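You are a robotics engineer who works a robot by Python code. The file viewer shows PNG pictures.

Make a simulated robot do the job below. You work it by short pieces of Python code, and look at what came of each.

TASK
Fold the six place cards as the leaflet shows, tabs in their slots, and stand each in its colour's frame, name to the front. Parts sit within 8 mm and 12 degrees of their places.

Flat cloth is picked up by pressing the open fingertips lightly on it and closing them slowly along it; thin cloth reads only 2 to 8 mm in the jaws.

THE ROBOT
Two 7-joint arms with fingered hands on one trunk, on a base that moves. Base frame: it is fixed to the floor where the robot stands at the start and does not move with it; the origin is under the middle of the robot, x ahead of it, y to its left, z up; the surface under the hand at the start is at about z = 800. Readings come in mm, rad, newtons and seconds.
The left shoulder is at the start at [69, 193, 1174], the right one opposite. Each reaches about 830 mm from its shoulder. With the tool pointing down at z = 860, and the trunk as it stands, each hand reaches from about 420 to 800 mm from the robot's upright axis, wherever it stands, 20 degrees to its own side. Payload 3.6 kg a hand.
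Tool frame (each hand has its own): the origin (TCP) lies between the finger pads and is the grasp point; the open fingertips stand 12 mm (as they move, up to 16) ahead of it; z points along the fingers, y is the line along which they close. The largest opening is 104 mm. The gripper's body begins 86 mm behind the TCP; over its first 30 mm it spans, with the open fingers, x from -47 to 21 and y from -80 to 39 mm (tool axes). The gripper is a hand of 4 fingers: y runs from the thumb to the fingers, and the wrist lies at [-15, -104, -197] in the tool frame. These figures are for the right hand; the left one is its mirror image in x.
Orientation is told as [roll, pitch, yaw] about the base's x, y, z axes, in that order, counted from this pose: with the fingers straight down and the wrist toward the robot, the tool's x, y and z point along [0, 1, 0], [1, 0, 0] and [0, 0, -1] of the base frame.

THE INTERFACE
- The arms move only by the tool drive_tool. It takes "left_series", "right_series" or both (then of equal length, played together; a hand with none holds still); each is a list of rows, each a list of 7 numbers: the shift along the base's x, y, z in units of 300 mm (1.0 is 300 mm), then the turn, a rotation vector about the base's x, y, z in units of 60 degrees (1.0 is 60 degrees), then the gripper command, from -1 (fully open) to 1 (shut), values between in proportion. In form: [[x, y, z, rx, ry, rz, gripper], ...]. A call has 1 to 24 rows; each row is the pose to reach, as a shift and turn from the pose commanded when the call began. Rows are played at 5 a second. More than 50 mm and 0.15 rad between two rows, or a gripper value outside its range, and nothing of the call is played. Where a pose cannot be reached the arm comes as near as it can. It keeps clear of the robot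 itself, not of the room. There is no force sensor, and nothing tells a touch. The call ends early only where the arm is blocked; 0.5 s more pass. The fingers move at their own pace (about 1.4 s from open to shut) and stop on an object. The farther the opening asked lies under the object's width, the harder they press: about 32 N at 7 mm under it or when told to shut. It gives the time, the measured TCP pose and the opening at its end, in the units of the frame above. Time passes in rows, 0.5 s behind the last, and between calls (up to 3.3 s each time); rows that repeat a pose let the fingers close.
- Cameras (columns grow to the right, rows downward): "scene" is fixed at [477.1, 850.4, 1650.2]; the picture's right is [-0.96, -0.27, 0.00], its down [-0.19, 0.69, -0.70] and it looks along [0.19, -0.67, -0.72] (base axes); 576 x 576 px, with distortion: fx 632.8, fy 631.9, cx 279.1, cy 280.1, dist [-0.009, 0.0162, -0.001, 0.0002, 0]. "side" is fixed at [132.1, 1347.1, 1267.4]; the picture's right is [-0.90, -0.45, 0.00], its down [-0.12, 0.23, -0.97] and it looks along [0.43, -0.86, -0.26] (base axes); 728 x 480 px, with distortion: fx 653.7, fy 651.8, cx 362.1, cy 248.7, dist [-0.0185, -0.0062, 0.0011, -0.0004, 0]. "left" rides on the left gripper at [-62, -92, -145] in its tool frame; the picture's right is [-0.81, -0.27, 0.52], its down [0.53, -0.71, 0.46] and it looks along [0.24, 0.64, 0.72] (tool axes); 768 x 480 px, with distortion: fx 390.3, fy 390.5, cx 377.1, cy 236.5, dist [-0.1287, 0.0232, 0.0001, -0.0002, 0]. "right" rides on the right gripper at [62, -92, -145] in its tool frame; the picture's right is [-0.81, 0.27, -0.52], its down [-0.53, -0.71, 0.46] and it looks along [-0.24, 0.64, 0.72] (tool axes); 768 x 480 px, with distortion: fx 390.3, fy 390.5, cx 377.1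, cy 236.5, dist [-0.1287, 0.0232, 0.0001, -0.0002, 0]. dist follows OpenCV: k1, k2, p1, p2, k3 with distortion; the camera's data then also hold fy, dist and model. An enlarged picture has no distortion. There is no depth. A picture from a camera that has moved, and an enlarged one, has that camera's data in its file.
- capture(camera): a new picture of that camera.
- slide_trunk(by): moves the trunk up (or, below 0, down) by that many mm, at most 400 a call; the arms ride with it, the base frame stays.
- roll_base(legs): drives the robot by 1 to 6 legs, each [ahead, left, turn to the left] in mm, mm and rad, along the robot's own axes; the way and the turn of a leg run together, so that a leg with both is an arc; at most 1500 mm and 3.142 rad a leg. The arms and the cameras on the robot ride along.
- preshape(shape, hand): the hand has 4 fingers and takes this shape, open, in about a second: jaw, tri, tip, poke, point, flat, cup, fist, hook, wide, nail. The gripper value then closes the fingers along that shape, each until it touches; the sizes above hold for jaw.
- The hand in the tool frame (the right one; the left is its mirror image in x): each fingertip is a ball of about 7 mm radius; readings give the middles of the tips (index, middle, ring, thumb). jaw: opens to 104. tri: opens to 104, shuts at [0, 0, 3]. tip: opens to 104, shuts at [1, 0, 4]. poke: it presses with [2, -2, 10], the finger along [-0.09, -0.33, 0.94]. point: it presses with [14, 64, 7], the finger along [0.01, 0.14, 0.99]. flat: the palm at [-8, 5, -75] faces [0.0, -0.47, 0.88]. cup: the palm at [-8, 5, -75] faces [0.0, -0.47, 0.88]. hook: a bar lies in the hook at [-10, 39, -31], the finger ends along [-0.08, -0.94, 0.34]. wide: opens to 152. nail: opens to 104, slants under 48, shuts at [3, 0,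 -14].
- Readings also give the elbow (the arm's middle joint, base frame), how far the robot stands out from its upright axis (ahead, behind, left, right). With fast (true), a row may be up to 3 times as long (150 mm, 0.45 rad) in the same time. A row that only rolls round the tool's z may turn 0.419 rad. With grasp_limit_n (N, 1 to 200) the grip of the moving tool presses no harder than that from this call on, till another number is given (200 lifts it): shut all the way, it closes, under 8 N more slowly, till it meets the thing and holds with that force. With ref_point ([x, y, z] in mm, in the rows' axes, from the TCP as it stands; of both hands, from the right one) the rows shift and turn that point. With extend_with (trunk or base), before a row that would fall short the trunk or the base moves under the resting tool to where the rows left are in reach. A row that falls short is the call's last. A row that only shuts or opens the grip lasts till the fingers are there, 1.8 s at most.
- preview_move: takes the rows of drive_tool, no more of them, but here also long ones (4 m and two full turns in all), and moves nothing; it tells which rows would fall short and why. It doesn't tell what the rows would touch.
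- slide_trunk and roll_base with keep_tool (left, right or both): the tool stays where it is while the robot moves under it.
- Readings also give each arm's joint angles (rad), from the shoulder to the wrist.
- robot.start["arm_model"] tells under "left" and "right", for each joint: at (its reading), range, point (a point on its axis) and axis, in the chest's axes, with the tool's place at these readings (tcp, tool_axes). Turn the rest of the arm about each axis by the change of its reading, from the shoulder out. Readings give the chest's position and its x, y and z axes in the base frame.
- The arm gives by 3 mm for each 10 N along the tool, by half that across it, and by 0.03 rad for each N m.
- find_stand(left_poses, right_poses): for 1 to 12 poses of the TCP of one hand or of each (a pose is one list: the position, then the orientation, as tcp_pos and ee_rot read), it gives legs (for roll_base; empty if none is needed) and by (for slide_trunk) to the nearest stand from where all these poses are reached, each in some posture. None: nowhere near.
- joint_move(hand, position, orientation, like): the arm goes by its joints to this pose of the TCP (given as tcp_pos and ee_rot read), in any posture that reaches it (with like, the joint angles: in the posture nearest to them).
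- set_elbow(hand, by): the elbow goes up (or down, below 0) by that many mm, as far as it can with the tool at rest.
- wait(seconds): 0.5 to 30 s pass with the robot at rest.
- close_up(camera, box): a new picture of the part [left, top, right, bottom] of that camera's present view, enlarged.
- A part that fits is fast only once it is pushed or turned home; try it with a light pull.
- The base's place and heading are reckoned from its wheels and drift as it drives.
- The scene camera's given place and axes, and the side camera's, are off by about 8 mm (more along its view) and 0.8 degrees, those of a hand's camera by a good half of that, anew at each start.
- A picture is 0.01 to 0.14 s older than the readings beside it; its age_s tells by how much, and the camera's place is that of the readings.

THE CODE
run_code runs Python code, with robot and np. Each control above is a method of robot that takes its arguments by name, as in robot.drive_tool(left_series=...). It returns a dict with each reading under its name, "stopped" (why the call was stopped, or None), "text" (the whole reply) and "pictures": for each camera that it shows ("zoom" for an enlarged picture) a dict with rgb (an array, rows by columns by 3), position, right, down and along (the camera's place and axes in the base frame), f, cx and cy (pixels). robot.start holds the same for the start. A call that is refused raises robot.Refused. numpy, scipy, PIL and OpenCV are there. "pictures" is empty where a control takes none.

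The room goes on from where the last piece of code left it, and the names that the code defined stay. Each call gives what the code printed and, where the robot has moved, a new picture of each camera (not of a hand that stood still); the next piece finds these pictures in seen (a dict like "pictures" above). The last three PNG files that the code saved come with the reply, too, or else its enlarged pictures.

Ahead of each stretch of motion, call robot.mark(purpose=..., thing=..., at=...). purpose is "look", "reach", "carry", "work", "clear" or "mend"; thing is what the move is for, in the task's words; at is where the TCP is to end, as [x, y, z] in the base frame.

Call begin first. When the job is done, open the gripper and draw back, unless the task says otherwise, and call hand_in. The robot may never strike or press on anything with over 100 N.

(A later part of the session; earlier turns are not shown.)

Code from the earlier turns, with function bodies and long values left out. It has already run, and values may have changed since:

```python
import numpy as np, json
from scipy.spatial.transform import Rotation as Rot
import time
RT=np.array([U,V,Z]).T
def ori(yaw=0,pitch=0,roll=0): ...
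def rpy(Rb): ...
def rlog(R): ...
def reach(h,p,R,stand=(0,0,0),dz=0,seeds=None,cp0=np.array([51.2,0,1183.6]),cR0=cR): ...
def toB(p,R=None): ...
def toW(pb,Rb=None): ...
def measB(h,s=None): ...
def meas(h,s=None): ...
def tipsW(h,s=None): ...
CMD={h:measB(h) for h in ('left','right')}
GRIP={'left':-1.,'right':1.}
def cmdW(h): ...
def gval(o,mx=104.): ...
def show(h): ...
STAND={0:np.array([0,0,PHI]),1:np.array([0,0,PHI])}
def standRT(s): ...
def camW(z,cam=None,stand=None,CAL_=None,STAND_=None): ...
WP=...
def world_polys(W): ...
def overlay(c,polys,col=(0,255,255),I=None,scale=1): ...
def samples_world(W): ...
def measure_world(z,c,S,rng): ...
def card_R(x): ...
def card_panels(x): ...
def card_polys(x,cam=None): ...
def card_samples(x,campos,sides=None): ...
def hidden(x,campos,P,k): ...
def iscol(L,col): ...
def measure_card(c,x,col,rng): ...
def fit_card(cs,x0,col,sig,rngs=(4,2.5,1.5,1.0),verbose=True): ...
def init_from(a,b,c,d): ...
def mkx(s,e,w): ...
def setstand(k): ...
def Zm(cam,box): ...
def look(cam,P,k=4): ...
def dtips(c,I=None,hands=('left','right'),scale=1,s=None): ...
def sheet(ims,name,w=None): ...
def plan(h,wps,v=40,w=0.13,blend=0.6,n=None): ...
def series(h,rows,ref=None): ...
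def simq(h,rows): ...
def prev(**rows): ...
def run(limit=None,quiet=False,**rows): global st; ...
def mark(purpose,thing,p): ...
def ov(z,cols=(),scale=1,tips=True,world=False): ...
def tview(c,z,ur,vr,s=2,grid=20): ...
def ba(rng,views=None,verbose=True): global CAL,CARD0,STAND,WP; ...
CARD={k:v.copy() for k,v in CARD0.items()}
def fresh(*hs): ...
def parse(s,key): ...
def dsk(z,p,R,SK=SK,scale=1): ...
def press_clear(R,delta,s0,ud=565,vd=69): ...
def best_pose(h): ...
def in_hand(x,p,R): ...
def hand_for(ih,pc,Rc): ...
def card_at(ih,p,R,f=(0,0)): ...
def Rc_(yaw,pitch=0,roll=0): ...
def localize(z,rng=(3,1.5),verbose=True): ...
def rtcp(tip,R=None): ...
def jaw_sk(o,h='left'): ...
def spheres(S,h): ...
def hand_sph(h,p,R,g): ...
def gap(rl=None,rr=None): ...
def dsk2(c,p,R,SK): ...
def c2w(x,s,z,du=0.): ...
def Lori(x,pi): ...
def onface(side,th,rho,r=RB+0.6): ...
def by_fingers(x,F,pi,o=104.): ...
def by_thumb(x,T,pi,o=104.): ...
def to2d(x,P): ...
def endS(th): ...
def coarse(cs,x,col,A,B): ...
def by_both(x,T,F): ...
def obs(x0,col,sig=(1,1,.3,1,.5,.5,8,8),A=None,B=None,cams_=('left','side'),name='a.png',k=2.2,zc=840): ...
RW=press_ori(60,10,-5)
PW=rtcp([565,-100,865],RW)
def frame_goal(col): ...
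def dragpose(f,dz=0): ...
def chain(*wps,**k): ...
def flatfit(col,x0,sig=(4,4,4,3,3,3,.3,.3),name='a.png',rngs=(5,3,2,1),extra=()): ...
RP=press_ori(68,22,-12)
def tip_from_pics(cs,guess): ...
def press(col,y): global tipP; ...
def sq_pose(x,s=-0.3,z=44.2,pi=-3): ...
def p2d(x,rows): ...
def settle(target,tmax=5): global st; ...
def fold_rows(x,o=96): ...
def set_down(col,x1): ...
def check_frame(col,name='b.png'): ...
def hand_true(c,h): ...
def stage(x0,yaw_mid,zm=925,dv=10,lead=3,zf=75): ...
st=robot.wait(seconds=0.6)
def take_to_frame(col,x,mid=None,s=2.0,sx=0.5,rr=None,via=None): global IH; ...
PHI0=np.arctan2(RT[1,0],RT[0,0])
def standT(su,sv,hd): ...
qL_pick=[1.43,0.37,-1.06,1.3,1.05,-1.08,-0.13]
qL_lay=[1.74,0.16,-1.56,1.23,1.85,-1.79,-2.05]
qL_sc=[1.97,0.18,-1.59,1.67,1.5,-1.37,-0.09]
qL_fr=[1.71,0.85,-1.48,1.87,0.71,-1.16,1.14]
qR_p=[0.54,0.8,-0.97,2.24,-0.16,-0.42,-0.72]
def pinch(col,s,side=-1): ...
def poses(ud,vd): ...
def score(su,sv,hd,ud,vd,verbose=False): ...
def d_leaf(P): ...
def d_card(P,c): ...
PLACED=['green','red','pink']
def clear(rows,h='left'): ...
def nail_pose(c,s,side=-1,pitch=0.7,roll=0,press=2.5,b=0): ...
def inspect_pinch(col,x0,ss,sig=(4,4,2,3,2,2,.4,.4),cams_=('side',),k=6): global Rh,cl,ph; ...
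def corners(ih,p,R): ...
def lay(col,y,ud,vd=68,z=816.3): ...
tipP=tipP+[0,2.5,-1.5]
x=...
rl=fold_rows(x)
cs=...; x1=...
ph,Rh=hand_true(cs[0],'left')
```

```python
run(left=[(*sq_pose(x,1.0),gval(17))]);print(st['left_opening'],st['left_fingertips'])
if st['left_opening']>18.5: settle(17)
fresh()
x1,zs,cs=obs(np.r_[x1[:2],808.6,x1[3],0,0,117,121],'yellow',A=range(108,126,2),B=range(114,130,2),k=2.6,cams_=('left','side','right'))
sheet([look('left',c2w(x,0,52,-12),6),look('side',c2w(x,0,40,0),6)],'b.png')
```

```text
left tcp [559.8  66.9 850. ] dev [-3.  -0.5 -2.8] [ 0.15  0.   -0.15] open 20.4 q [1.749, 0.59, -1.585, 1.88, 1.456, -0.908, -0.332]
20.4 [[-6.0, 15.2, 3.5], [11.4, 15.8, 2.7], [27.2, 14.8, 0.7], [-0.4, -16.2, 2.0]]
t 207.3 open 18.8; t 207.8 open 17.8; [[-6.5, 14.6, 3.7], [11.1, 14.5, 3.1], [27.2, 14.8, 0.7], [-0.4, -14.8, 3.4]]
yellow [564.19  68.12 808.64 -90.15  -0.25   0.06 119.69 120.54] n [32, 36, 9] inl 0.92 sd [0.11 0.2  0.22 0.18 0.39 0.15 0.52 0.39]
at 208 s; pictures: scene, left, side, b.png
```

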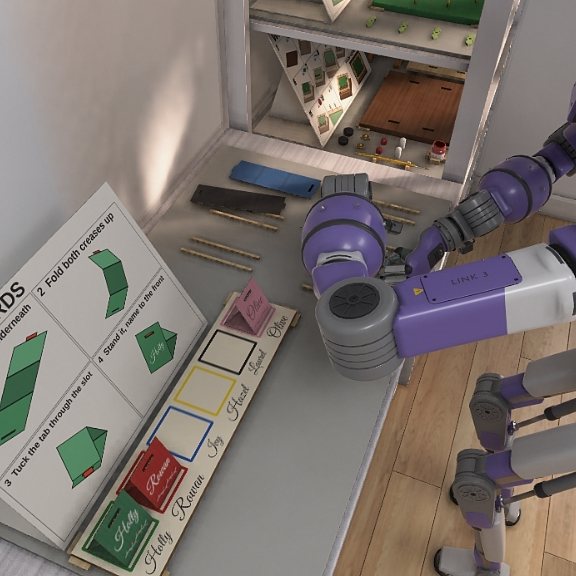

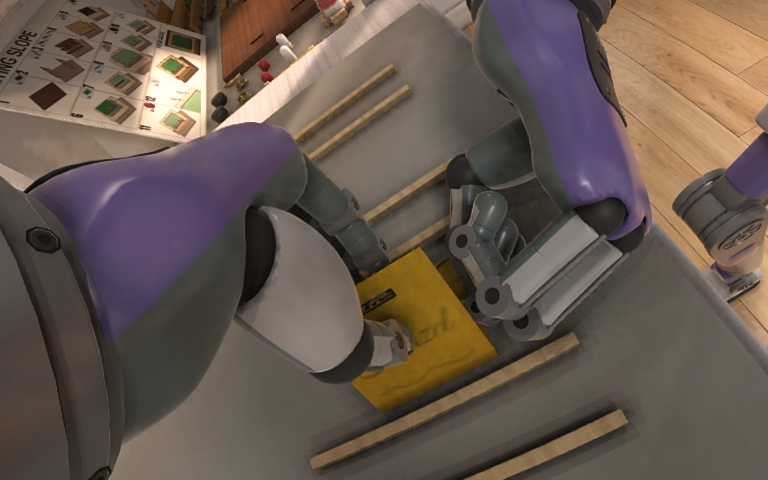

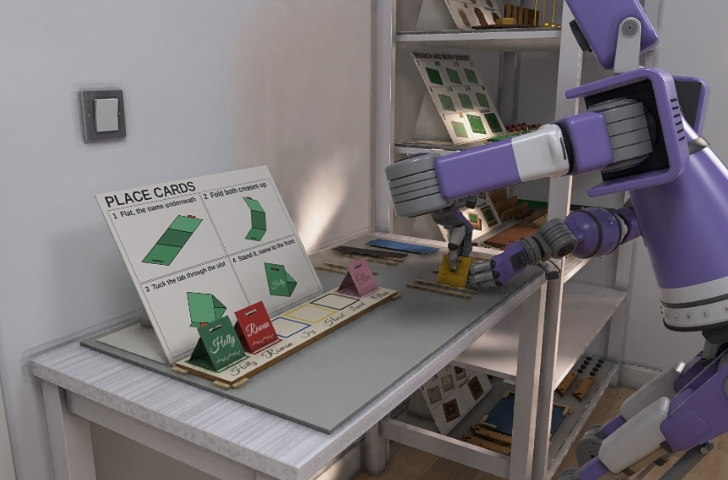

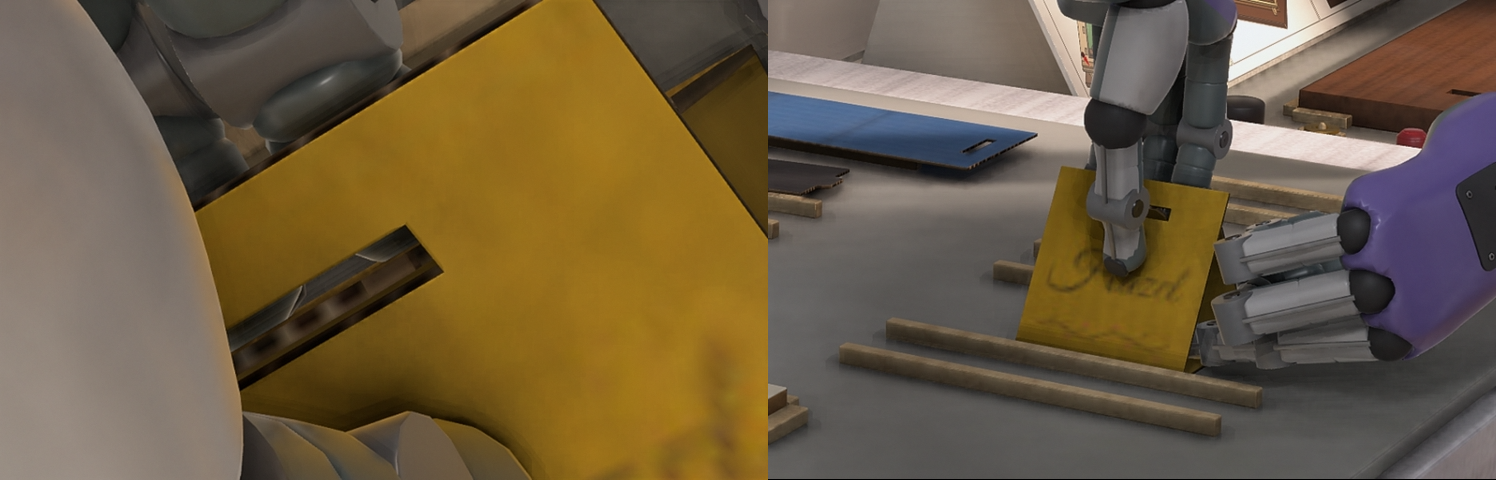

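```python
def folded_pts(ih,p,R):
    c=card_at(ih,p,R);Rk=card_R(c);return np.array([c[:3]+Rk@[s,b,z] for s,z in((-30,0),(30,0),(6,62.4),(-15,26),(15,26),(0,0)) for b in(-34,0,34)])
def carry_rows(col,x,p,R,ih,via):
    pf,Rf=hand_for(ih,frame_goal(col),Rc_(0))
    return pf,Rf,plan('left',[(p+[0,0,25],None,None,12),(p+[6,40,50],ori(-80,-3),None,30)]+[(np.array(m,float),ori(ya,-3),None) for m,ya in via]+[(pf+[-8,0,28],Rf,None,32),(pf+[0,0,11],Rf,None,14)],v=42,w=0.12)
def check_carry(rl,ih):
    print(len(rl),'hand',np.min(clear(rl),0),'card',[(k,int(min(d_card(folded_pts(ih,*r[:2]),CARD[k]).min() for r in rl))) for k in PLACED],simq('left',rl))
xq=np.r_[x1[:2],808.6,x1[3],0,0,120,121]
p,R=sq_pose(x,2.2);IH=in_hand(np.r_[xq[0]+1,xq[1]-0.5,808.6,xq[3]+1.2,2,0],p,R)
pf,Rf,rl=carry_rows('yellow',xq,p,R,IH,[([590,260,908],-45),([635,400,905],-6)]);print(pf);check_carry(rl,IH)
```

```text
[702.38 418.07 865.02]
20 hand [55 73] card [('green', 177), ('red', 95), ('pink', 47)] sim left: err 0.0 margin (np.float64(0.36), 4) q [ 1.69  1.19 -1.42  1.73  1.01 -0.89  0.7 ] elbow [ 345.  557. 1126.]
at 208 s; pictures: none, as the robot has not moved
```

```python
def r_out(tipP,PW,RW):
    return plan('right',[(rtcp(tipP+[-1,0,8]),RP,None,4),(rtcp(tipP+[-22,-3,13]),RP,None,12),(rtcp(tipP+[-26,-42,31]),RP,None,25),(rtcp(tipP+[-10,-112,49]),RW,None),(PW,RW,None)],v=30)
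mark('work','yellow place card (press the tuck home)',p)
run(left=[(*sq_pose(x,1.6),gval(12)),(p,R,gval(12)),(p,R,gval(12))]);print(st['left_fingertips'])
pf,Rf,rl=carry_rows('yellow',xq,p,R,IH,[([590,260,908],-45),([635,400,905],-6)])
rl=[(p,R,GRIP['left'])]*6+rl;rr=r_out(tipP,PW,RW);print(min(gap(rl,rr)))
za=look('left',c2w(x,0,52,-12),6)
mark('carry','yellow place card',pf)
run(left=rl,right=rr);fresh();print(st['left_fingertips'])
x1,zs,cs=obs(card_at(IH,*cmdW('left'),f=(120.3,121)),'yellow',sig=(4,4,3,3,3,3,.4,.4),k=1.6,zc=850,cams_=('left','side','scene'))
sheet([za,look('left',x1[:3]+[0,0,52],6)],'b.png')
```

```text
left tcp [560.3  66.  852. ] dev [-2.5 -0.3 -0.8] [ 0.04  0.06 -0.15] open 17.7 q [1.749, 0.588, -1.583, 1.88, 1.456, -0.908, -0.33]
[[-5.7, 14.0, 2.8], [11.1, 14.5, 3.1], [27.2, 14.8, 0.7], [0.2, -15.6, 3.2]]
27
left tcp [698.6 416.6 875.4] dev [-3.8 -1.5 -0.6] [0.09 0.09 0.05] open 15.6 q [1.759, 1.203, -1.506, 1.759, 1.009, -0.874, 0.74]
right tcp [ 565.8 -101.7  868.8] dev [ 2.1 -1.   0. ] [ 0.03  0.05 -0.09] open 0.1 q [0.436, 1.398, -0.635, 2.309, 0.113, -0.131, -0.394]
[[-5.5, 14.4, 3.9], [10.9, 14.1, 2.9], [27.2, 14.8, 0.7], [0.2, -13.3, 3.1]]
yellow [699.08 420.05 831.27   0.8    2.08   0.71 120.39 120.81] n [36, 60, 41] inl 0.89 sd [0.13 0.09 0.14 0.13 0.27 0.12 0.27 0.17]
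at 215 s; pictures: scene, right, left, side, b.png
```

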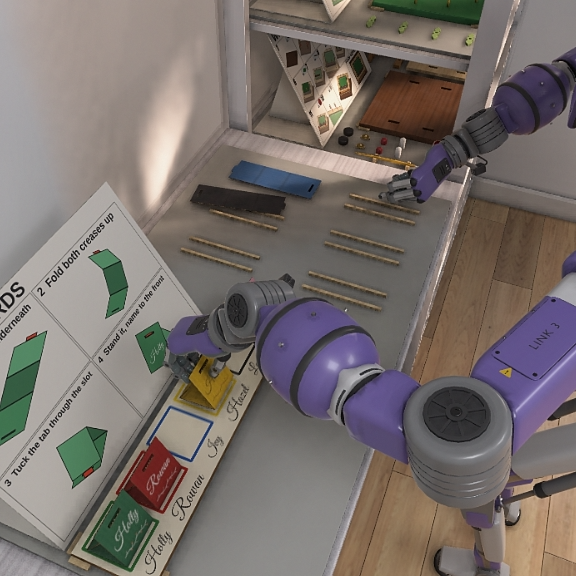

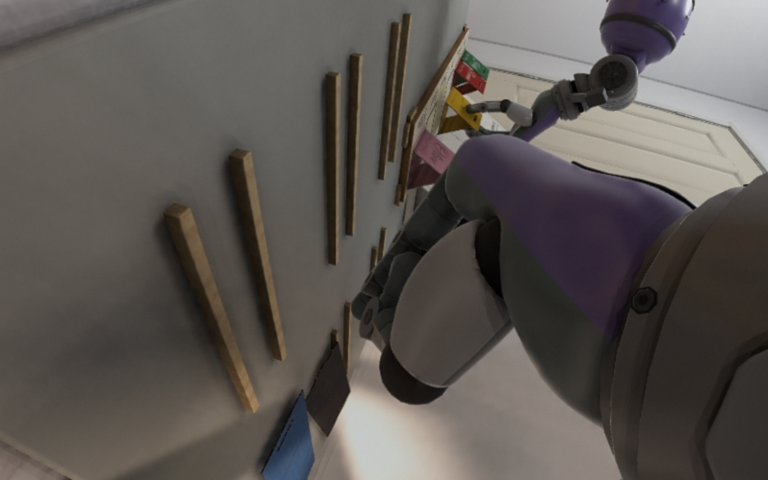

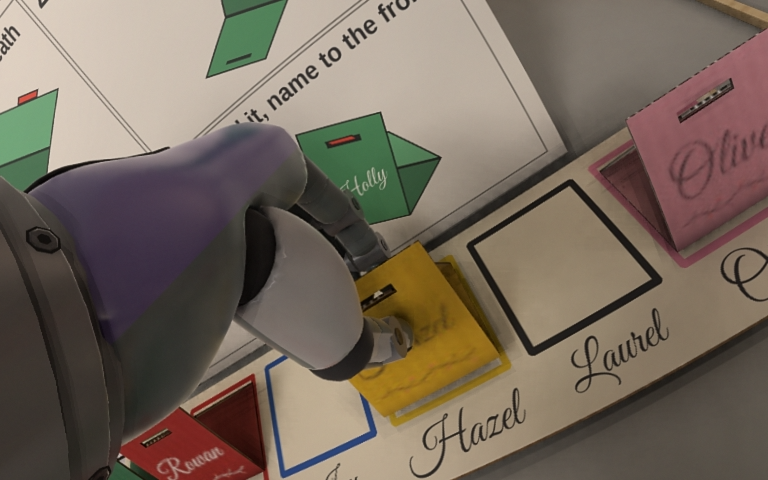

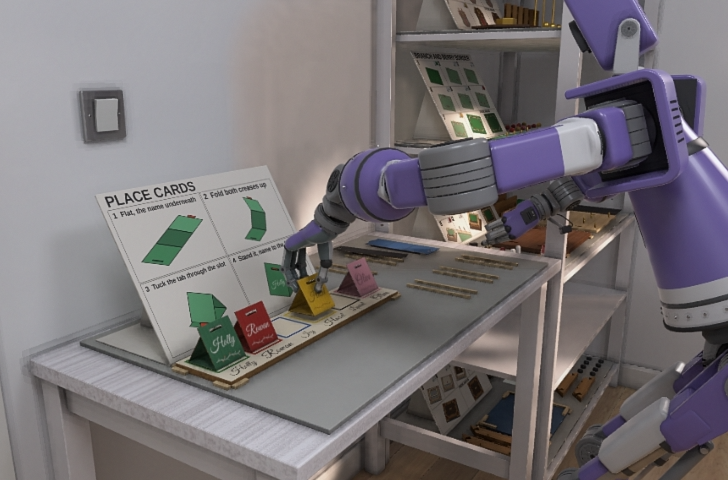

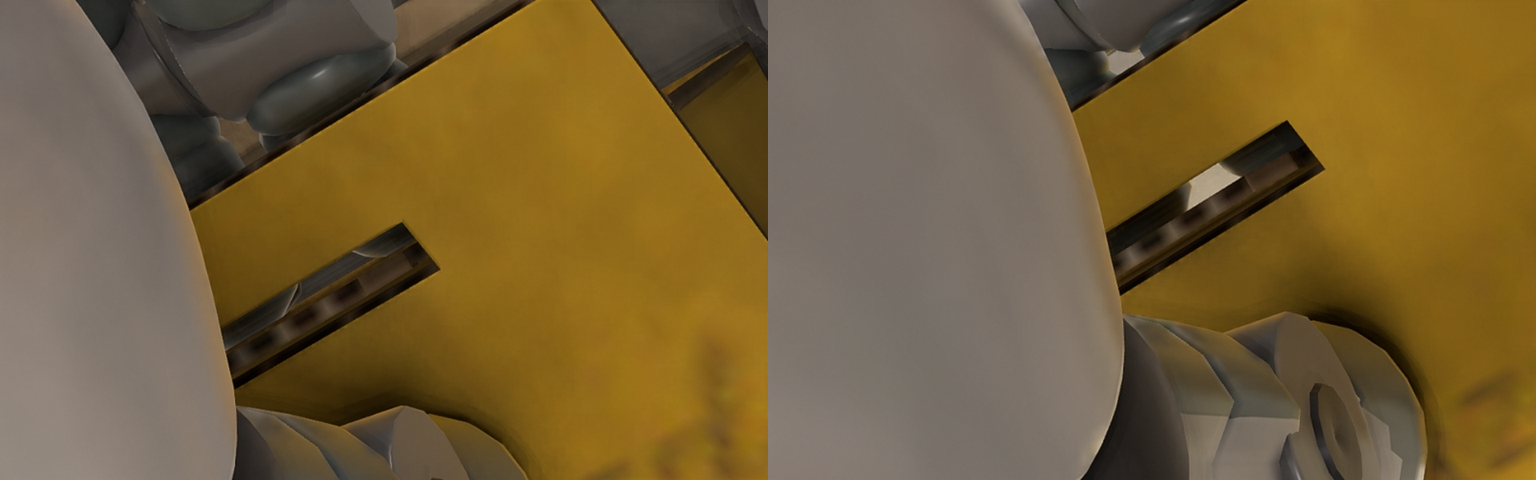

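```python
pf,Rf=set_down('yellow',x1);fresh();print(pf,st['left_fingertips'])
x1,zs,cs=obs(np.r_[frame_goal('yellow'),0,0,0,120,121],'yellow',sig=(4,4,.5,3,.5,.5,2,2),k=1.6,zc=850,cams_=('left','side','scene'));CARD['yellow']=x1;PLACED.append('yellow')
print(x1[:3]-frame_goal('yellow'))
sheet([look('left',x1[:3]+[0,0,52],6),look('left',CARD['pink'][:3]+[0,0,52],6)],'b.png')
```

```text
left tcp [702.1 418.8 865.3] dev [-2.  -0.3  0. ] [ 0.29  0.08 -0.08] open 15.6 q [1.723, 1.21, -1.508, 1.751, 0.969, -0.799, 0.75]
45.4
[704.14 419.03 865.26] [[-6.5, 29.6, 3.8], [10.7, 30.2, 3.7], [27.4, 29.9, 1.1], [0.1, -30.9, 3.3]]
yellow [703.79 421.37 820.68  -0.31   0.01   0.02 119.9  120.7 ] n [33, 61, 47] inl 0.89 sd [0.15 0.12 0.09 0.16 0.21 0.13 0.22 0.15]
[ 1.19  0.88 -0.11]
at 218 s; pictures: scene, left, side, b.png
```

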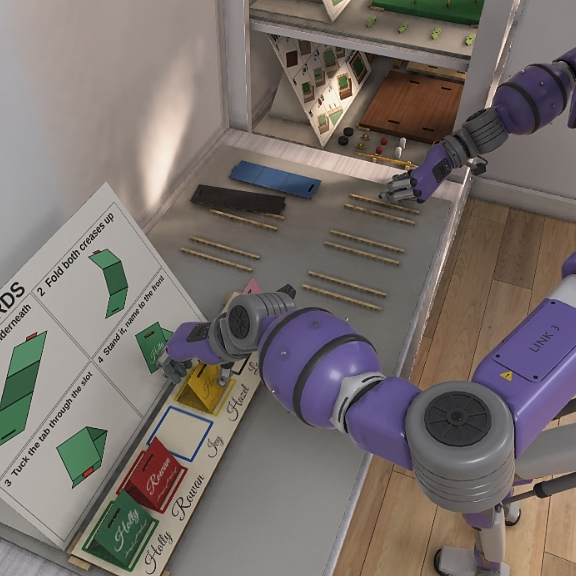

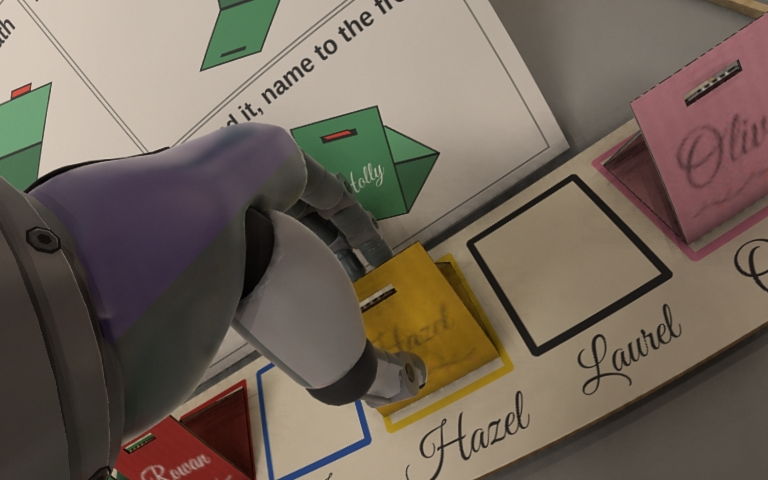

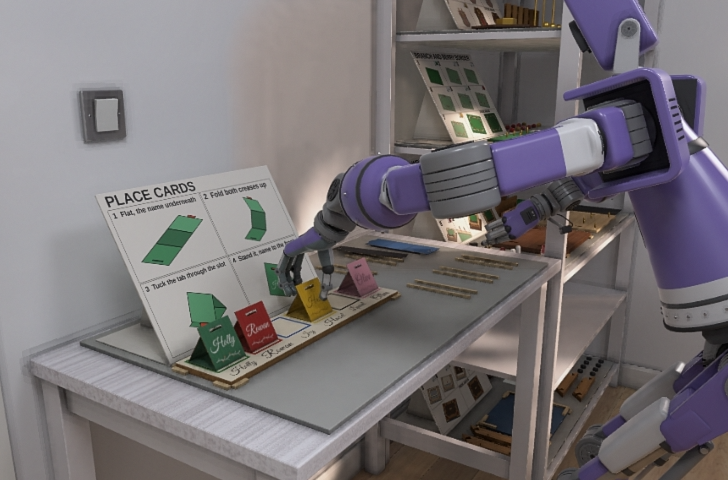

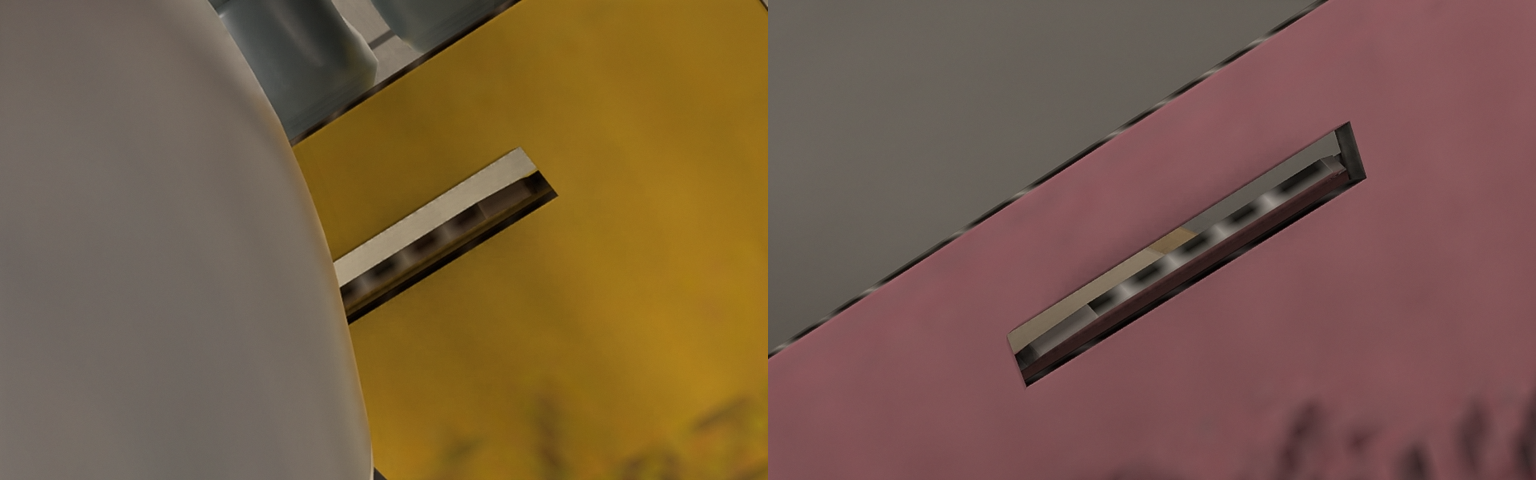

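```python
def pinch(col,s,side=-1): return nail_pose(CARD[col],s,side,0,0,1)
def poses(ud,vd):
    xx=np.r_[ud,vd,808.6,-90,0,0,43,25]
    return {'blk':('left',*pinch('black',20,1),qL_pick),'blu':('left',*pinch('blue',-25),qL_pick),
     'layB':('left',np.array([ud,vd+25,829]),ori(-180),qL_lay),'layK':('left',np.array([ud,vd-20,829]),ori(0),qL_fr),
     'scoop':('left',*by_fingers(xx,(100,22),-30)[:2],qL_sc),'sq':('left',*sq_pose(xx),qL_sc),'th':('left',*by_thumb(xx,(-92,40),2,96)[:2],qL_sc),
     'frK':('left',frame_goal('black')+[0,0,44],ori(0,-3),qL_fr),'frB':('left',frame_goal('blue')+[0,0,44],ori(0,-3),qL_fr),
     'press':('right',rtcp([ud-27,vd+1.5,816]),RP,qR_p),'back':('right',rtcp([ud-53,vd-38,843]),RP,qR_p)}
import itertools
t0=time.time();res_=[]
for su,sv,hd in itertools.product((130,160,190),(-80,-30,20,70),(0,-10,-20)):
    o=score(su,sv,hd,563,68);m={k:(v[1] if v[0]<1 else -v[0]/50) for k,v in o.items()};res_.append((min(m.values()),(su,sv,hd),m))
res_.sort(key=lambda r:-r[0])
for r in res_[:8]: print(r)
print(time.time()-t0)
def p6(p,R):
    pb,Rb=toB(p,R);return [float(a) for a in np.r_[pb,rpy(Rb)]]
print(robot.find_stand(left_poses=[p6(*pinch('black',20,1)),p6(*pinch('blue',-25))])['text'])
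```

```text
(0.13, (160, 70, -20), {'blk': 0.74, 'blu': 0.5, 'layB': 0.47, 'layK': 0.13, 'scoop': 0.5, 'sq': 0.28, 'th': 0.27, 'frK': 0.45, 'frB': 0.72, 'press': 0.41, 'back': 0.24})
(0.11, (130, 20, -20), {'blk': 0.49, 'blu': 0.25, 'layB': 0.41, 'layK': 0.11, 'scoop': 0.49, 'sq': 0.37, 'th': 0.39, 'frK': 0.65, 'frB': 0.82, 'press': 0.54, 'back': 0.35})
(0.1, (190, 70, -10), {'blk': 0.54, 'blu': 0.21, 'layB': 0.47, 'layK': 0.18, 'scoop': 0.55, 'sq': 0.3, 'th': 0.27, 'frK': 0.42, 'frB': 0.76, 'press': 0.26, 'back': 0.1})
(0.09, (190, -30, 0), {'blk': 0.46, 'blu': 0.27, 'layB': 0.4, 'layK': 0.09, 'scoop': 0.47, 'sq': 0.37, 'th': 0.4, 'frK': 0.68, 'frB': 1.17, 'press': 0.33, 'back': 0.14})
(0.07, (160, -30, -10), {'blk': 0.59, 'blu': 0.51, 'layB': 0.4, 'layK': 0.07, 'scoop': 0.44, 'sq': 0.36, 'th': 0.4, 'frK': 0.71, 'frB': 1.0, 'press': 0.46, 'back': 0.26})
(0.07, (190, 20, -10), {'blk': 0.69, 'blu': 0.48, 'layB': 0.45, 'layK': 0.07, 'scoop': 0.43, 'sq': 0.26, 'th': 0.27, 'frK': 0.49, 'frB': 0.88, 'press': 0.32, 'back': 0.13})
(0.07, (190, 70, -20), {'blk': 0.86, 'blu': 0.64, 'layB': 0.5, 'layK': 0.07, 'scoop': 0.4, 'sq': 0.18, 'th': 0.16, 'frK': 0.34, 'frB': 0.64, 'press': 0.34, 'back': 0.17})
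(0.05, (130, -30, -20), {'blk': 0.62, 'blu': 0.61, 'layB': 0.39, 'layK': 0.05, 'scoop': 0.41, 'sq': 0.37, 'th': 0.42, 'frK': 0.76, 'frB': 0.77, 'press': 0.61, 'back': 0.41})
8.543091058731079
legs: [[150.0, -75.0, 0.0]]
by: -200.0
at 218 s; pictures: scene, side
```

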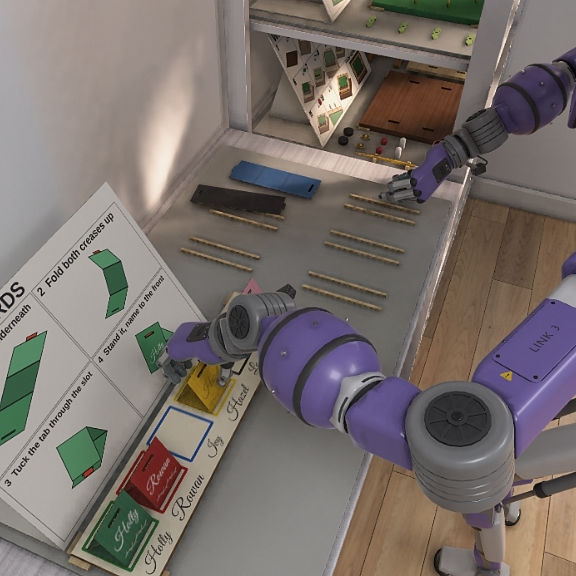

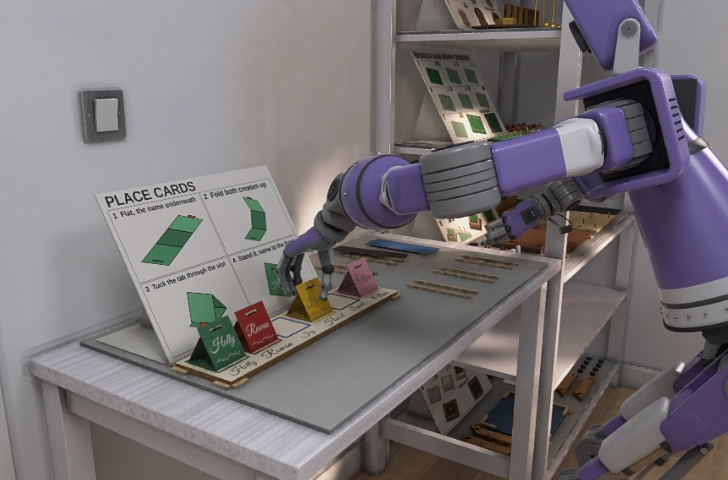

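```python
for sd in((141,88,-22),(141,88,-26),(150,75,-20),(155,88,-20),(160,88,-24),(145,60,-20)):
    o=score(*sd,563,68);print(sd,{k:(v[1] if v[0]<1 else -v[0]) for k,v in o.items()})
score(145,80,-22,563,68,True)
print(toW([151.1,71.7,0]),np.degrees(PHI0))
# shelf post
zs=[Zm('scene',[400,0,576,220]),Zm('side',[480,130,680,330])]
pl_=[np.array([[420,-265,800],[420,-265,1300],[420,-300,1300],[420,-300,800.]]),np.array([[420,-265,800],[990,-265,800],[990,700,800],[420,700,800.]])]
sheet([overlay(camW(z),pl_,(255,0,0)) for z in zs],'a.png')
```

```text
(141, 88, -22) {'blk': 0.5, 'blu': -11, 'layB': 0.45, 'layK': 0.19, 'scoop': 0.58, 'sq': 0.34, 'th': 0.32, 'frK': 0.48, 'frB': 0.74, 'press': 0.46, 'back': 0.3}
(141, 88, -26) {'blk': 0.69, 'blu': 0.4, 'layB': 0.47, 'layK': 0.15, 'scoop': 0.52, 'sq': 0.29, 'th': 0.28, 'frK': 0.46, 'frB': 0.64, 'press': 0.5, 'back': 0.34}
(150, 75, -20) {'blk': 0.6, 'blu': -2, 'layB': 0.46, 'layK': 0.17, 'scoop': 0.54, 'sq': 0.32, 'th': 0.3, 'frK': 0.48, 'frB': 0.75, 'press': 0.43, 'back': 0.26}
(155, 88, -20) {'blk': 0.61, 'blu': -3, 'layB': 0.46, 'layK': 0.18, 'scoop': 0.56, 'sq': 0.31, 'th': 0.29, 'frK': 0.44, 'frB': 0.74, 'press': 0.41, 'back': 0.24}
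(160, 88, -24) {'blk': 0.82, 'blu': 0.59, 'layB': 0.49, 'layK': 0.13, 'scoop': 0.49, 'sq': 0.25, 'th': 0.23, 'frK': 0.4, 'frB': 0.64, 'press': 0.43, 'back': 0.27}
(145, 60, -20) {'blk': 0.59, 'blu': 0.16, 'layB': 0.45, 'layK': 0.15, 'scoop': 0.52, 'sq': 0.33, 'th': 0.32, 'frK': 0.52, 'frB': 0.77, 'press': 0.46, 'back': 0.28}
blk 0.0 0.0 0.6 4 [ 1.61  0.33 -0.92  0.63  1.45 -1.08 -0.95] [ 571.  201. 1060.]
blu 1.4 0.2 0.16 4 [ 1.75  0.01 -0.91  0.19  1.5  -1.1  -1.24] [ 554.  100. 1097.]
layB 0.0 0.0 0.46 6 [ 1.73  0.81 -1.59  1.69  1.93 -1.55 -1.92] [ 566.  339. 1098.]
layK 0.0 0.0 0.17 4 [ 1.61  0.77 -1.71  2.35  0.44 -1.76  1.98] [ 557.  332. 1065.]
scoop 0.0 0.0 0.54 4 [ 1.87  0.67 -1.63  1.97  1.35 -1.34  0.13] [ 584.  296. 1124.]
sq 0.0 0.0 0.32 4 [ 1.6   1.17 -1.48  2.19  1.34 -0.82 -0.19] [ 509.  438. 1112.]
th 0.0 0.0 0.3 4 [ 1.55  1.34 -1.48  2.21  1.51 -0.68 -0.44] [ 475.  475. 1128.]
frK 0.0 0.0 0.48 4 [ 1.5   1.66 -1.42  2.04  0.86 -0.83  1.1 ] [ 401.  522. 1178.]
frB 0.0 0.0 0.72 2 [ 1.33  1.84 -1.42  1.67  1.49 -0.44  0.36] [ 360.  533. 1215.]
press 0.0 0.0 0.46 4 [ 0.98  0.53 -1.4   2.05  0.15 -0.42 -0.95] [ 216. -300.  927.]
back 0.0 0.0 0.29 4 [ 0.99  0.7  -1.38  2.22  0.2  -0.43 -0.94] [ 190. -339.  953.]
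[141.11  86.4    0.  ] -6.17301315945335
at 218 s; pictures: a.png
```

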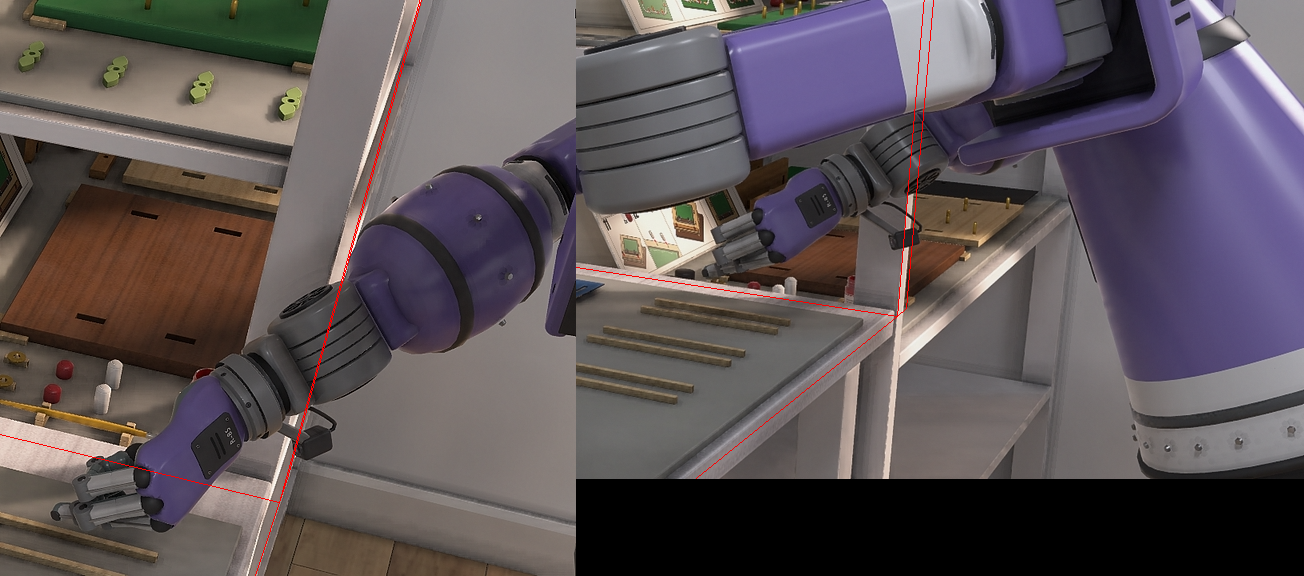

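```python
p,R=cmdW('left')
rl=plan('left',[(p+[-2,0,50],R,None,20),(p+[-8,-40,68],ori(-14,-1),gval(60))],v=35)
pe,Re,ge=rl[-1];c0=toW([151.1,71.7,0]);arc=[]
for a in np.linspace(0,-26,14):
    Rz=Rot.from_euler('z',a,degrees=True).as_matrix();arc.append((c0+Rz@(pe-c0),Rz@Re,ge))
print(clear(rl),clear(arc),arc[-1][0])
mark('clear','yellow place card',pe)
run(left=rl);fresh()
def loc_hand(h,n=2):
    out=[]
    for i in range(n):
        z=Zm(h,[0,0,768,480]);c=localize(z,verbose=(i==0));out.append(hand_true(c,h))
    return np.mean([o[0] for o in out],0),Rot.from_matrix([o[1] for o in out]).mean().as_matrix()
B4={h:loc_hand(h) for h in('left','right')}
for h in B4: print(h,(B4[h][0]-cmdW(h)[0]).round(1),np.degrees(rlog(B4[h][1]@cmdW(h)[1].T)).round(2))
check_frame('yellow');print(st['robot x, y, heading'])
```

```text
[(40, 13), (47, 17), (56, 19), (64, 28), (68, 36), (70, 43), (70, 44)] [(70, 44), (61, 56), (53, 59), (45, 59), (38, 46), (31, 40), (34, 40), (48, 40), (67, 41), (88, 44), (110, 52), (128, 65), (148, 81), (165, 99)] [768.25 106.1  933.26]
left tcp [692.7 379.3 932.8] dev [-3.5  0.3 -0.5] [-0.12  0.    0.26] open 59.1 q [1.866, 1.203, -1.47, 1.82, 1.216, -0.937, 0.471]
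localize left 165 [ 0.7 -1.6 -0.9] [-0.12 -0.06  0.13]
localize right 172 [-0.  -1.6  1.6] [0.21 0.03 0.03]
left [-1.1 -1.  -0.9] [ 0.07 -0.19  0.23]
right [ 1.3 -1.8  1.5] [0.09 0.17 0.07]
yellow [704.07 421.23 820.63  -0.07  -0.27  -0.   120.13 120.64] n [66, 64] inl 0.92 sd [0.18 0.12 0.12 0.11 0.2  0.13 0.23 0.18]
yellow off by [ 1.5  0.7 -0.2]
[151.1, 71.7, -0.104]
at 220 s; pictures: scene, left, side, b.png
```

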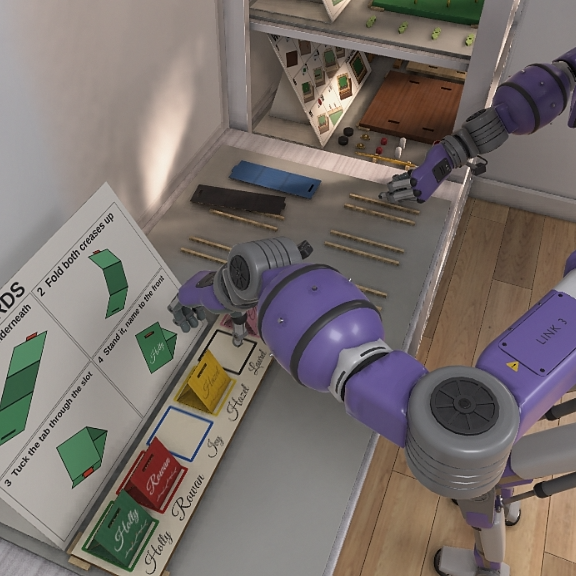

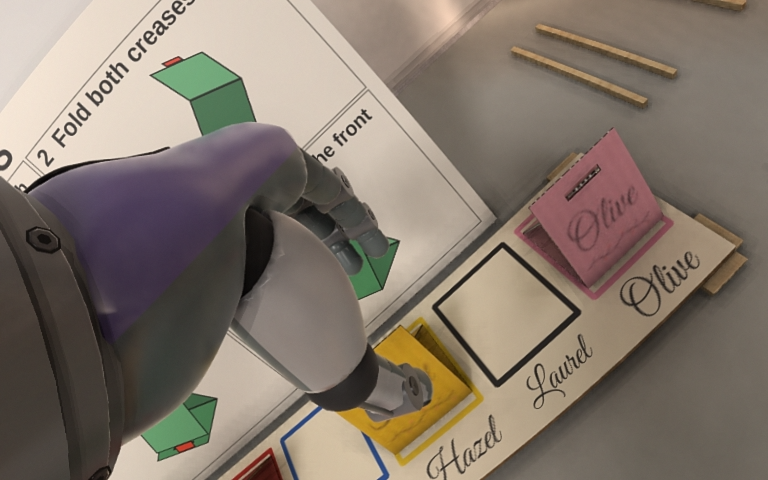

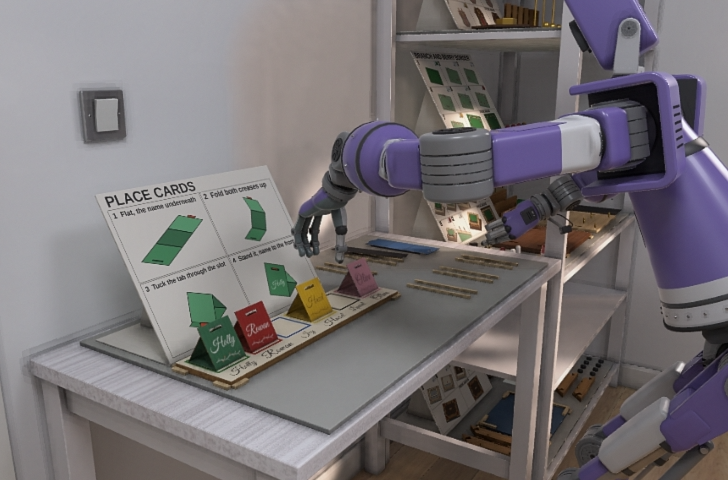

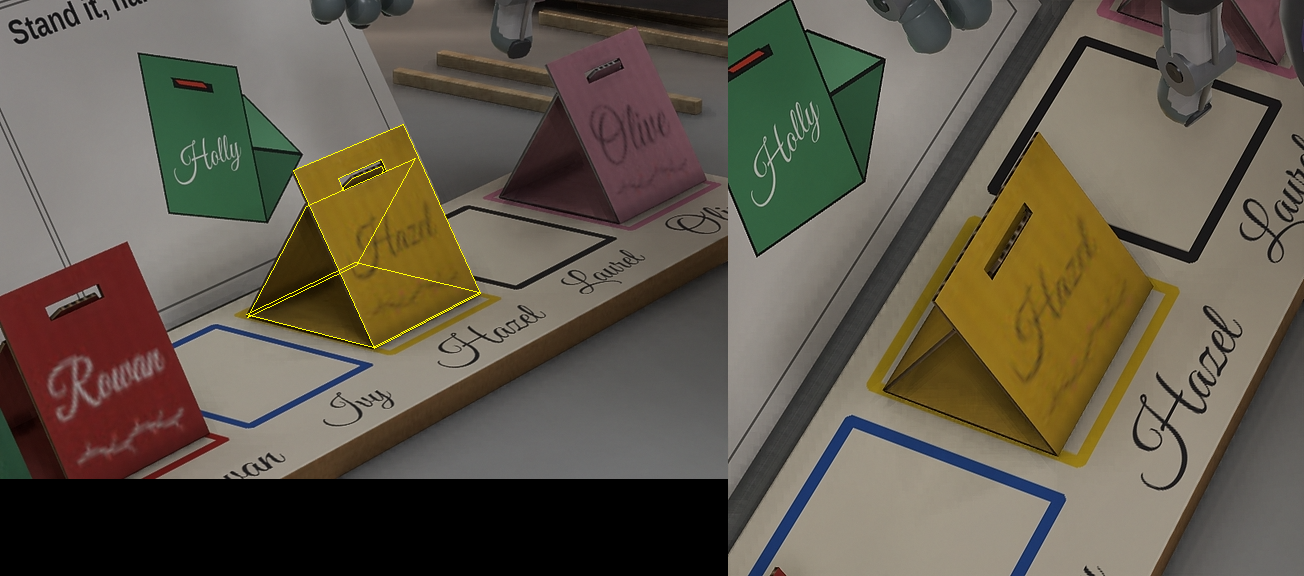

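```python
r_=reach('right',PW,RW,standT(141,86.4,-26),seeds=[st['right_joint angles']])[0];print(r_[0].round(2),r_[1:5],r_[5]@RT)
assert r_[1]<1
b0=np.array(st['robot x, y, heading']);C0={h:CMD[h] for h in CMD};M0_={h:measB(h) for h in CMD}
mark('reach','black place card',arc[-1][0])
st=robot.roll_base(legs=[[0,0,-0.454]],keep_tool='right');print(st['text'])
b1=np.array(st['robot x, y, heading'])
```

```text
[ 1.59  0.86 -1.68  2.05  0.97 -0.18 -1.16] (np.float64(1.1479169203741087e-13), np.float64(0.0), np.float64(0.46537381254101673), 3) [ 204.46 -399.76 1070.34]
time_s: 223.9
left_tcp_pos: [774.0, 24.9, 930.6]
left_ee_rot: [-0.003, 0.017, -0.801]
left_opening: 59.1
left_shape: jaw
left_fingertips: [[-6.4, 37.0, 4.2], [11.3, 37.5, 4.0], [27.2, 37.4, -0.3], [-0.1, -37.2, 2.1]]
left_joint angles: [1.864, 1.203, -1.471, 1.82, 1.216, -0.935, 0.473]
left_elbow: [578.3, 363.4, 1148.0]
right_tcp_pos: [553.3, -160.8, 868.2]
right_ee_rot: [-1.048, 0.044, 1.561]
right_opening: 0.1
right_shape: poke
right_fingertips: [[3.7, -1.0, 3.4], [-9.0, -2.4, -47.0], [-25.1, -7.1, -56.0], [7.1, -2.6, -40.5]]
right_joint angles: [1.674, 0.846, -1.777, 2.044, 0.81, -0.141, -0.963]
right_elbow: [172.5, -423.3, 1084.2]
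trunk travel left (down, up): [-407.0, 130.0]
robot x, y, heading: [155.4, 70.6, -0.558]
stands out: [623.0, 260.0, 540.0, 475.0]
chest position: [194.9, 45.1, 1182.3]
chest axes: [[0.7498, -0.4707, -0.465], [0.5318, 0.8469, 0.0001], [0.3938, -0.2473, 0.8853]]
at 224 s; pictures: scene, left, side
```

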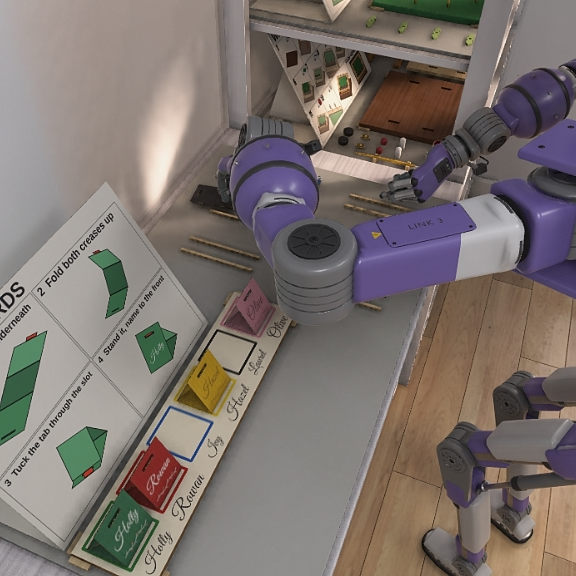

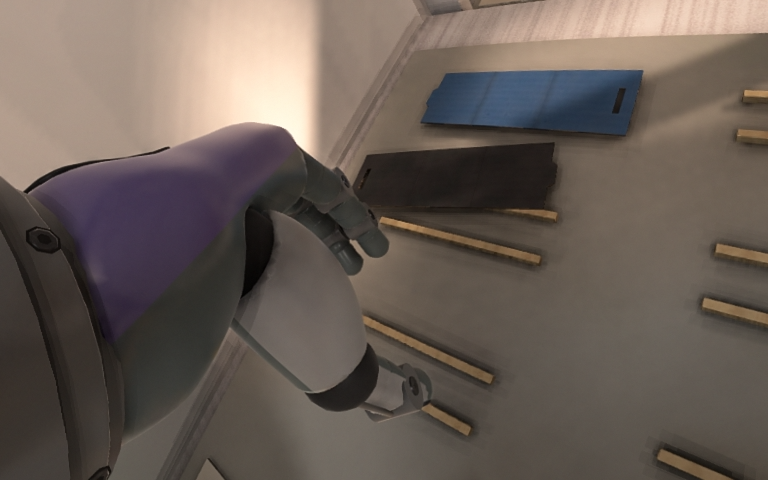

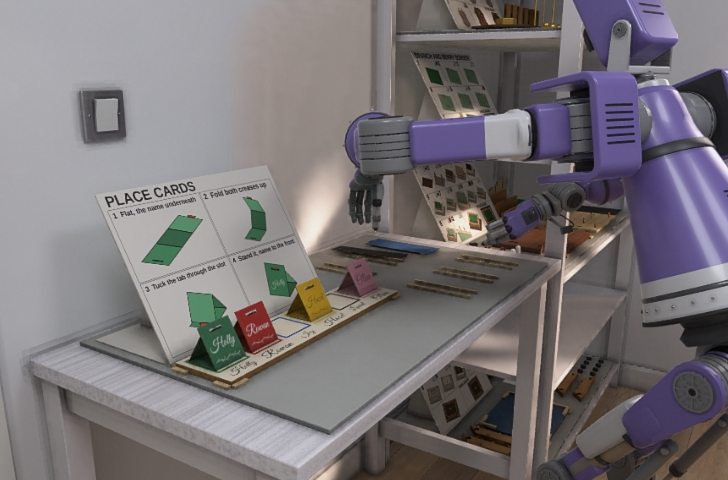

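```python
Rz=Rot.from_euler('z',b1[2]-b0[2]).as_matrix()
CMD['left']=(np.r_[b1[:2],0]+Rz@(C0['left'][0]-np.r_[b0[:2],0]),Rz@C0['left'][1])
fresh();show('left');show('right')
def loc_hand(h,n=3,rng=(6,3,1.5)):
    out=[]
    for i in range(n):
        z=Zm(h,[0,0,768,480]);c=localize(z,rng=rng,verbose=(i==0));out.append(hand_true(c,h))
    globals()['c_'+h]=c
    return np.mean([o[0] for o in out],0),Rot.from_matrix([o[1] for o in out]).mean().as_matrix()
AF={h:loc_hand(h) for h in('left','right')}
for h in AF: print(h,AF[h][0].round(1),(AF[h][0]-cmdW(h)[0]).round(1),np.degrees(rlog(AF[h][1]@cmdW(h)[1].T)).round(2),'moved',(AF[h][0]-B4[h][0]).round(1))
sheet([overlay(c,world_polys(WP)) for c in(c_left,c_right)],'a.png')
```

```text
left tcp [765.9 107.1 932.4] dev [-6.7  1.7 -0.8] [-0.12 -0.    0.23] open 59.1 q [1.864, 1.203, -1.471, 1.82, 1.216, -0.935, 0.473]
right tcp [ 566.6 -101.4  869. ] dev [ 2.8 -0.7  0.2] [-0.04  0.12 -0.03] open 0.1 q [1.674, 0.846, -1.777, 2.044, 0.81, -0.141, -0.963]
localize left 62 [ 1.4 -2.2 -0.1] [0.31 0.11 0.08]
localize right 170 [-2.7 -3.8  0.6] [-0.09  0.    0.1 ]
left [767.4 103.8 932.5] [-5.3 -1.5 -0.7] [-0.33 -0.06 -0.02] moved [  72.4 -274.2    0.2]
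right [ 564.  -105.4  869.6] [ 0.3 -4.7  0.8] [ 0.04  0.16 -0.12] moved [-1.  -2.9 -0.7]
at 224 s; pictures: a.png
```

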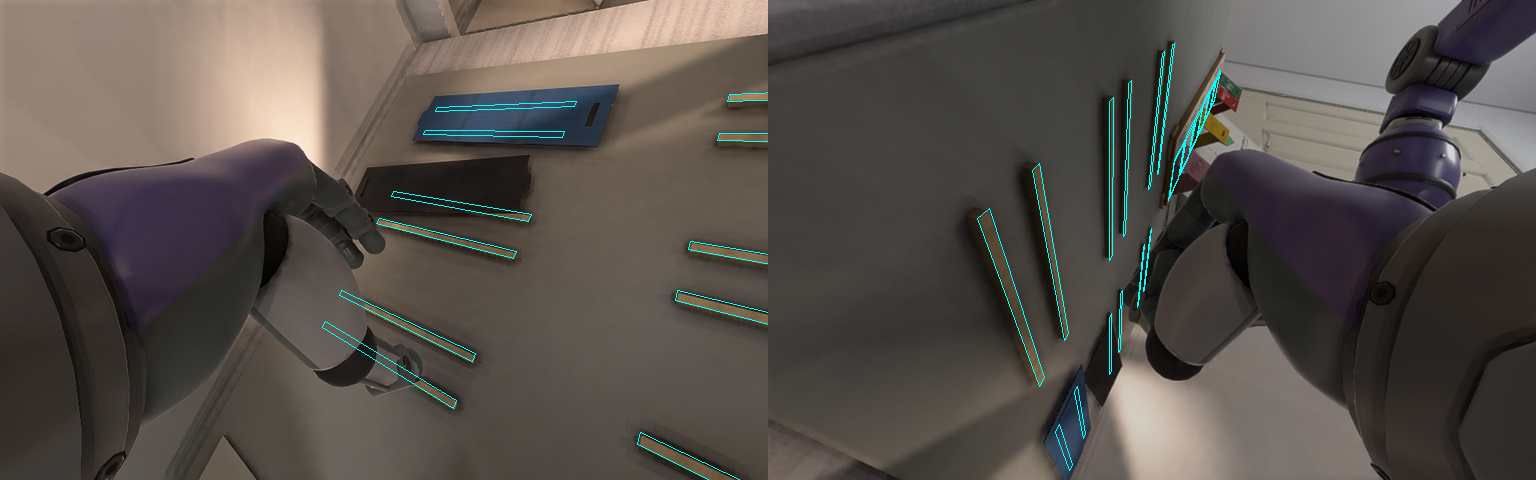

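```python
Rd=Rot.from_euler('z',-0.22,degrees=True).as_matrix();cc=np.array([141,86,0.]);dd=np.array([-0.2,-0.8,0])
R1,t1=standRT(STAND[1])
# table2 = cc+Rd(table1-cc)+dd ; base = R1 table1 + t1
R2=R1@Rd.T;t2=R1@(cc-Rd.T@(cc+dd))+t1
STAND[2]=np.array([t2[0],t2[1],-np.arctan2(R2[1,0],R2[0,0])]);setstand(2);print(STAND)
for h in AF: print(h,(AF[h][0]-cmdW(h)[0]).round(1),np.degrees(rlog(AF[h][1]@cmdW(h)[1].T)).round(2),(AF[h][0]-meas(h)[0]).round(1))
CMD['left']=toB(AF['left'][0]-[-0.9,-0.3,-0.6],cmdW('left')[1])
z=Zm('left',[0,0,768,480]);cl=localize(z)
for col in('black','blue'):
    zz=look('left',CARD[col][:3],2.2);c=camW(zz)
    for kk in('position','right','down','along'): c[kk]=cl[kk]
    zs=[look('side',CARD[col][:3],5)];cs=[camW(q) for q in zs]+[c]
    CARD[col]=fit_card(cs,CARD[col],col,(3,3,2,2,2,2,.5,.5),rngs=(3,2,1))
    sheet([overlay(c,card_polys(CARD[col],c),(255,255,0)) for c in cs],col+'.png')
    Rk=card_R(CARD[col]);print([(s,[(CARD[col][:3]+Rk@[s,b,0]).round(1) for b in(-34,34)]) for s in(-102,-30,0,30,88)])
```

```text
{0: array([0.63, 1.47, 0.11]), 1: array([1.56, 0.88, 0.11]), 2: array([2.11, 1.08, 0.1 ])}
left [-5.2  1.7 -0.7] [-0.33 -0.06  0.2 ] [ 1.6 -0.   0.1]
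right [ 1.2 -2.3  0.8] [0.04 0.16 0.1 ] [-1.6 -1.6  0.6]
localize left 62 [ 1.5 -0.1  0.3] [0.09 0.02 0.02]
black [ 849.33  -34.73  814.02 -168.95    1.04   -5.46    0.44   -0.32] n [88, 84] inl 0.9 sd [0.16 0.12 0.1  0.11 0.17 0.11 0.26 0.3 ]
[(-102, [array([942.9,  18. , 819.1]), array([956. , -48.4, 812.6])]), (-30, [array([872.2,   4.2, 817.8]), array([885.3, -62.2, 811.3])]), (0, [array([842.8,  -1.5, 817.3]), array([855.9, -67.9, 810.8])]), (30, [array([813.3,  -7.3, 816.7]), array([826.4, -73.7, 810.2])]), (88, [array([756.4, -18.4, 815.7]), array([769.5, -84.8, 809.2])])]
blue [ 818.48 -126.56  815.69    0.04   -0.1    -0.43    0.      0.25] n [86, 90] inl 0.99 sd [0.09 0.11 0.1  0.09 0.15 0.08 0.22 0.27]
[(-102, [array([ 716.5, -160.6,  815.8]), array([716.5, -92.6, 815.3])]), (-30, [array([ 788.5, -160.6,  815.9]), array([788.5, -92.6, 815.4])]), (0, [array([ 818.5, -160.6,  815.9]), array([818.5, -92.6, 815.4])]), (30, [array([ 848.5, -160.5,  816. ]), array([848.5, -92.5, 815.5])]), (88, [array([ 906.5, -160.5,  816.1]), array([906.5, -92.5, 815.6])])]
at 224 s; pictures: black.png, blue.png
```

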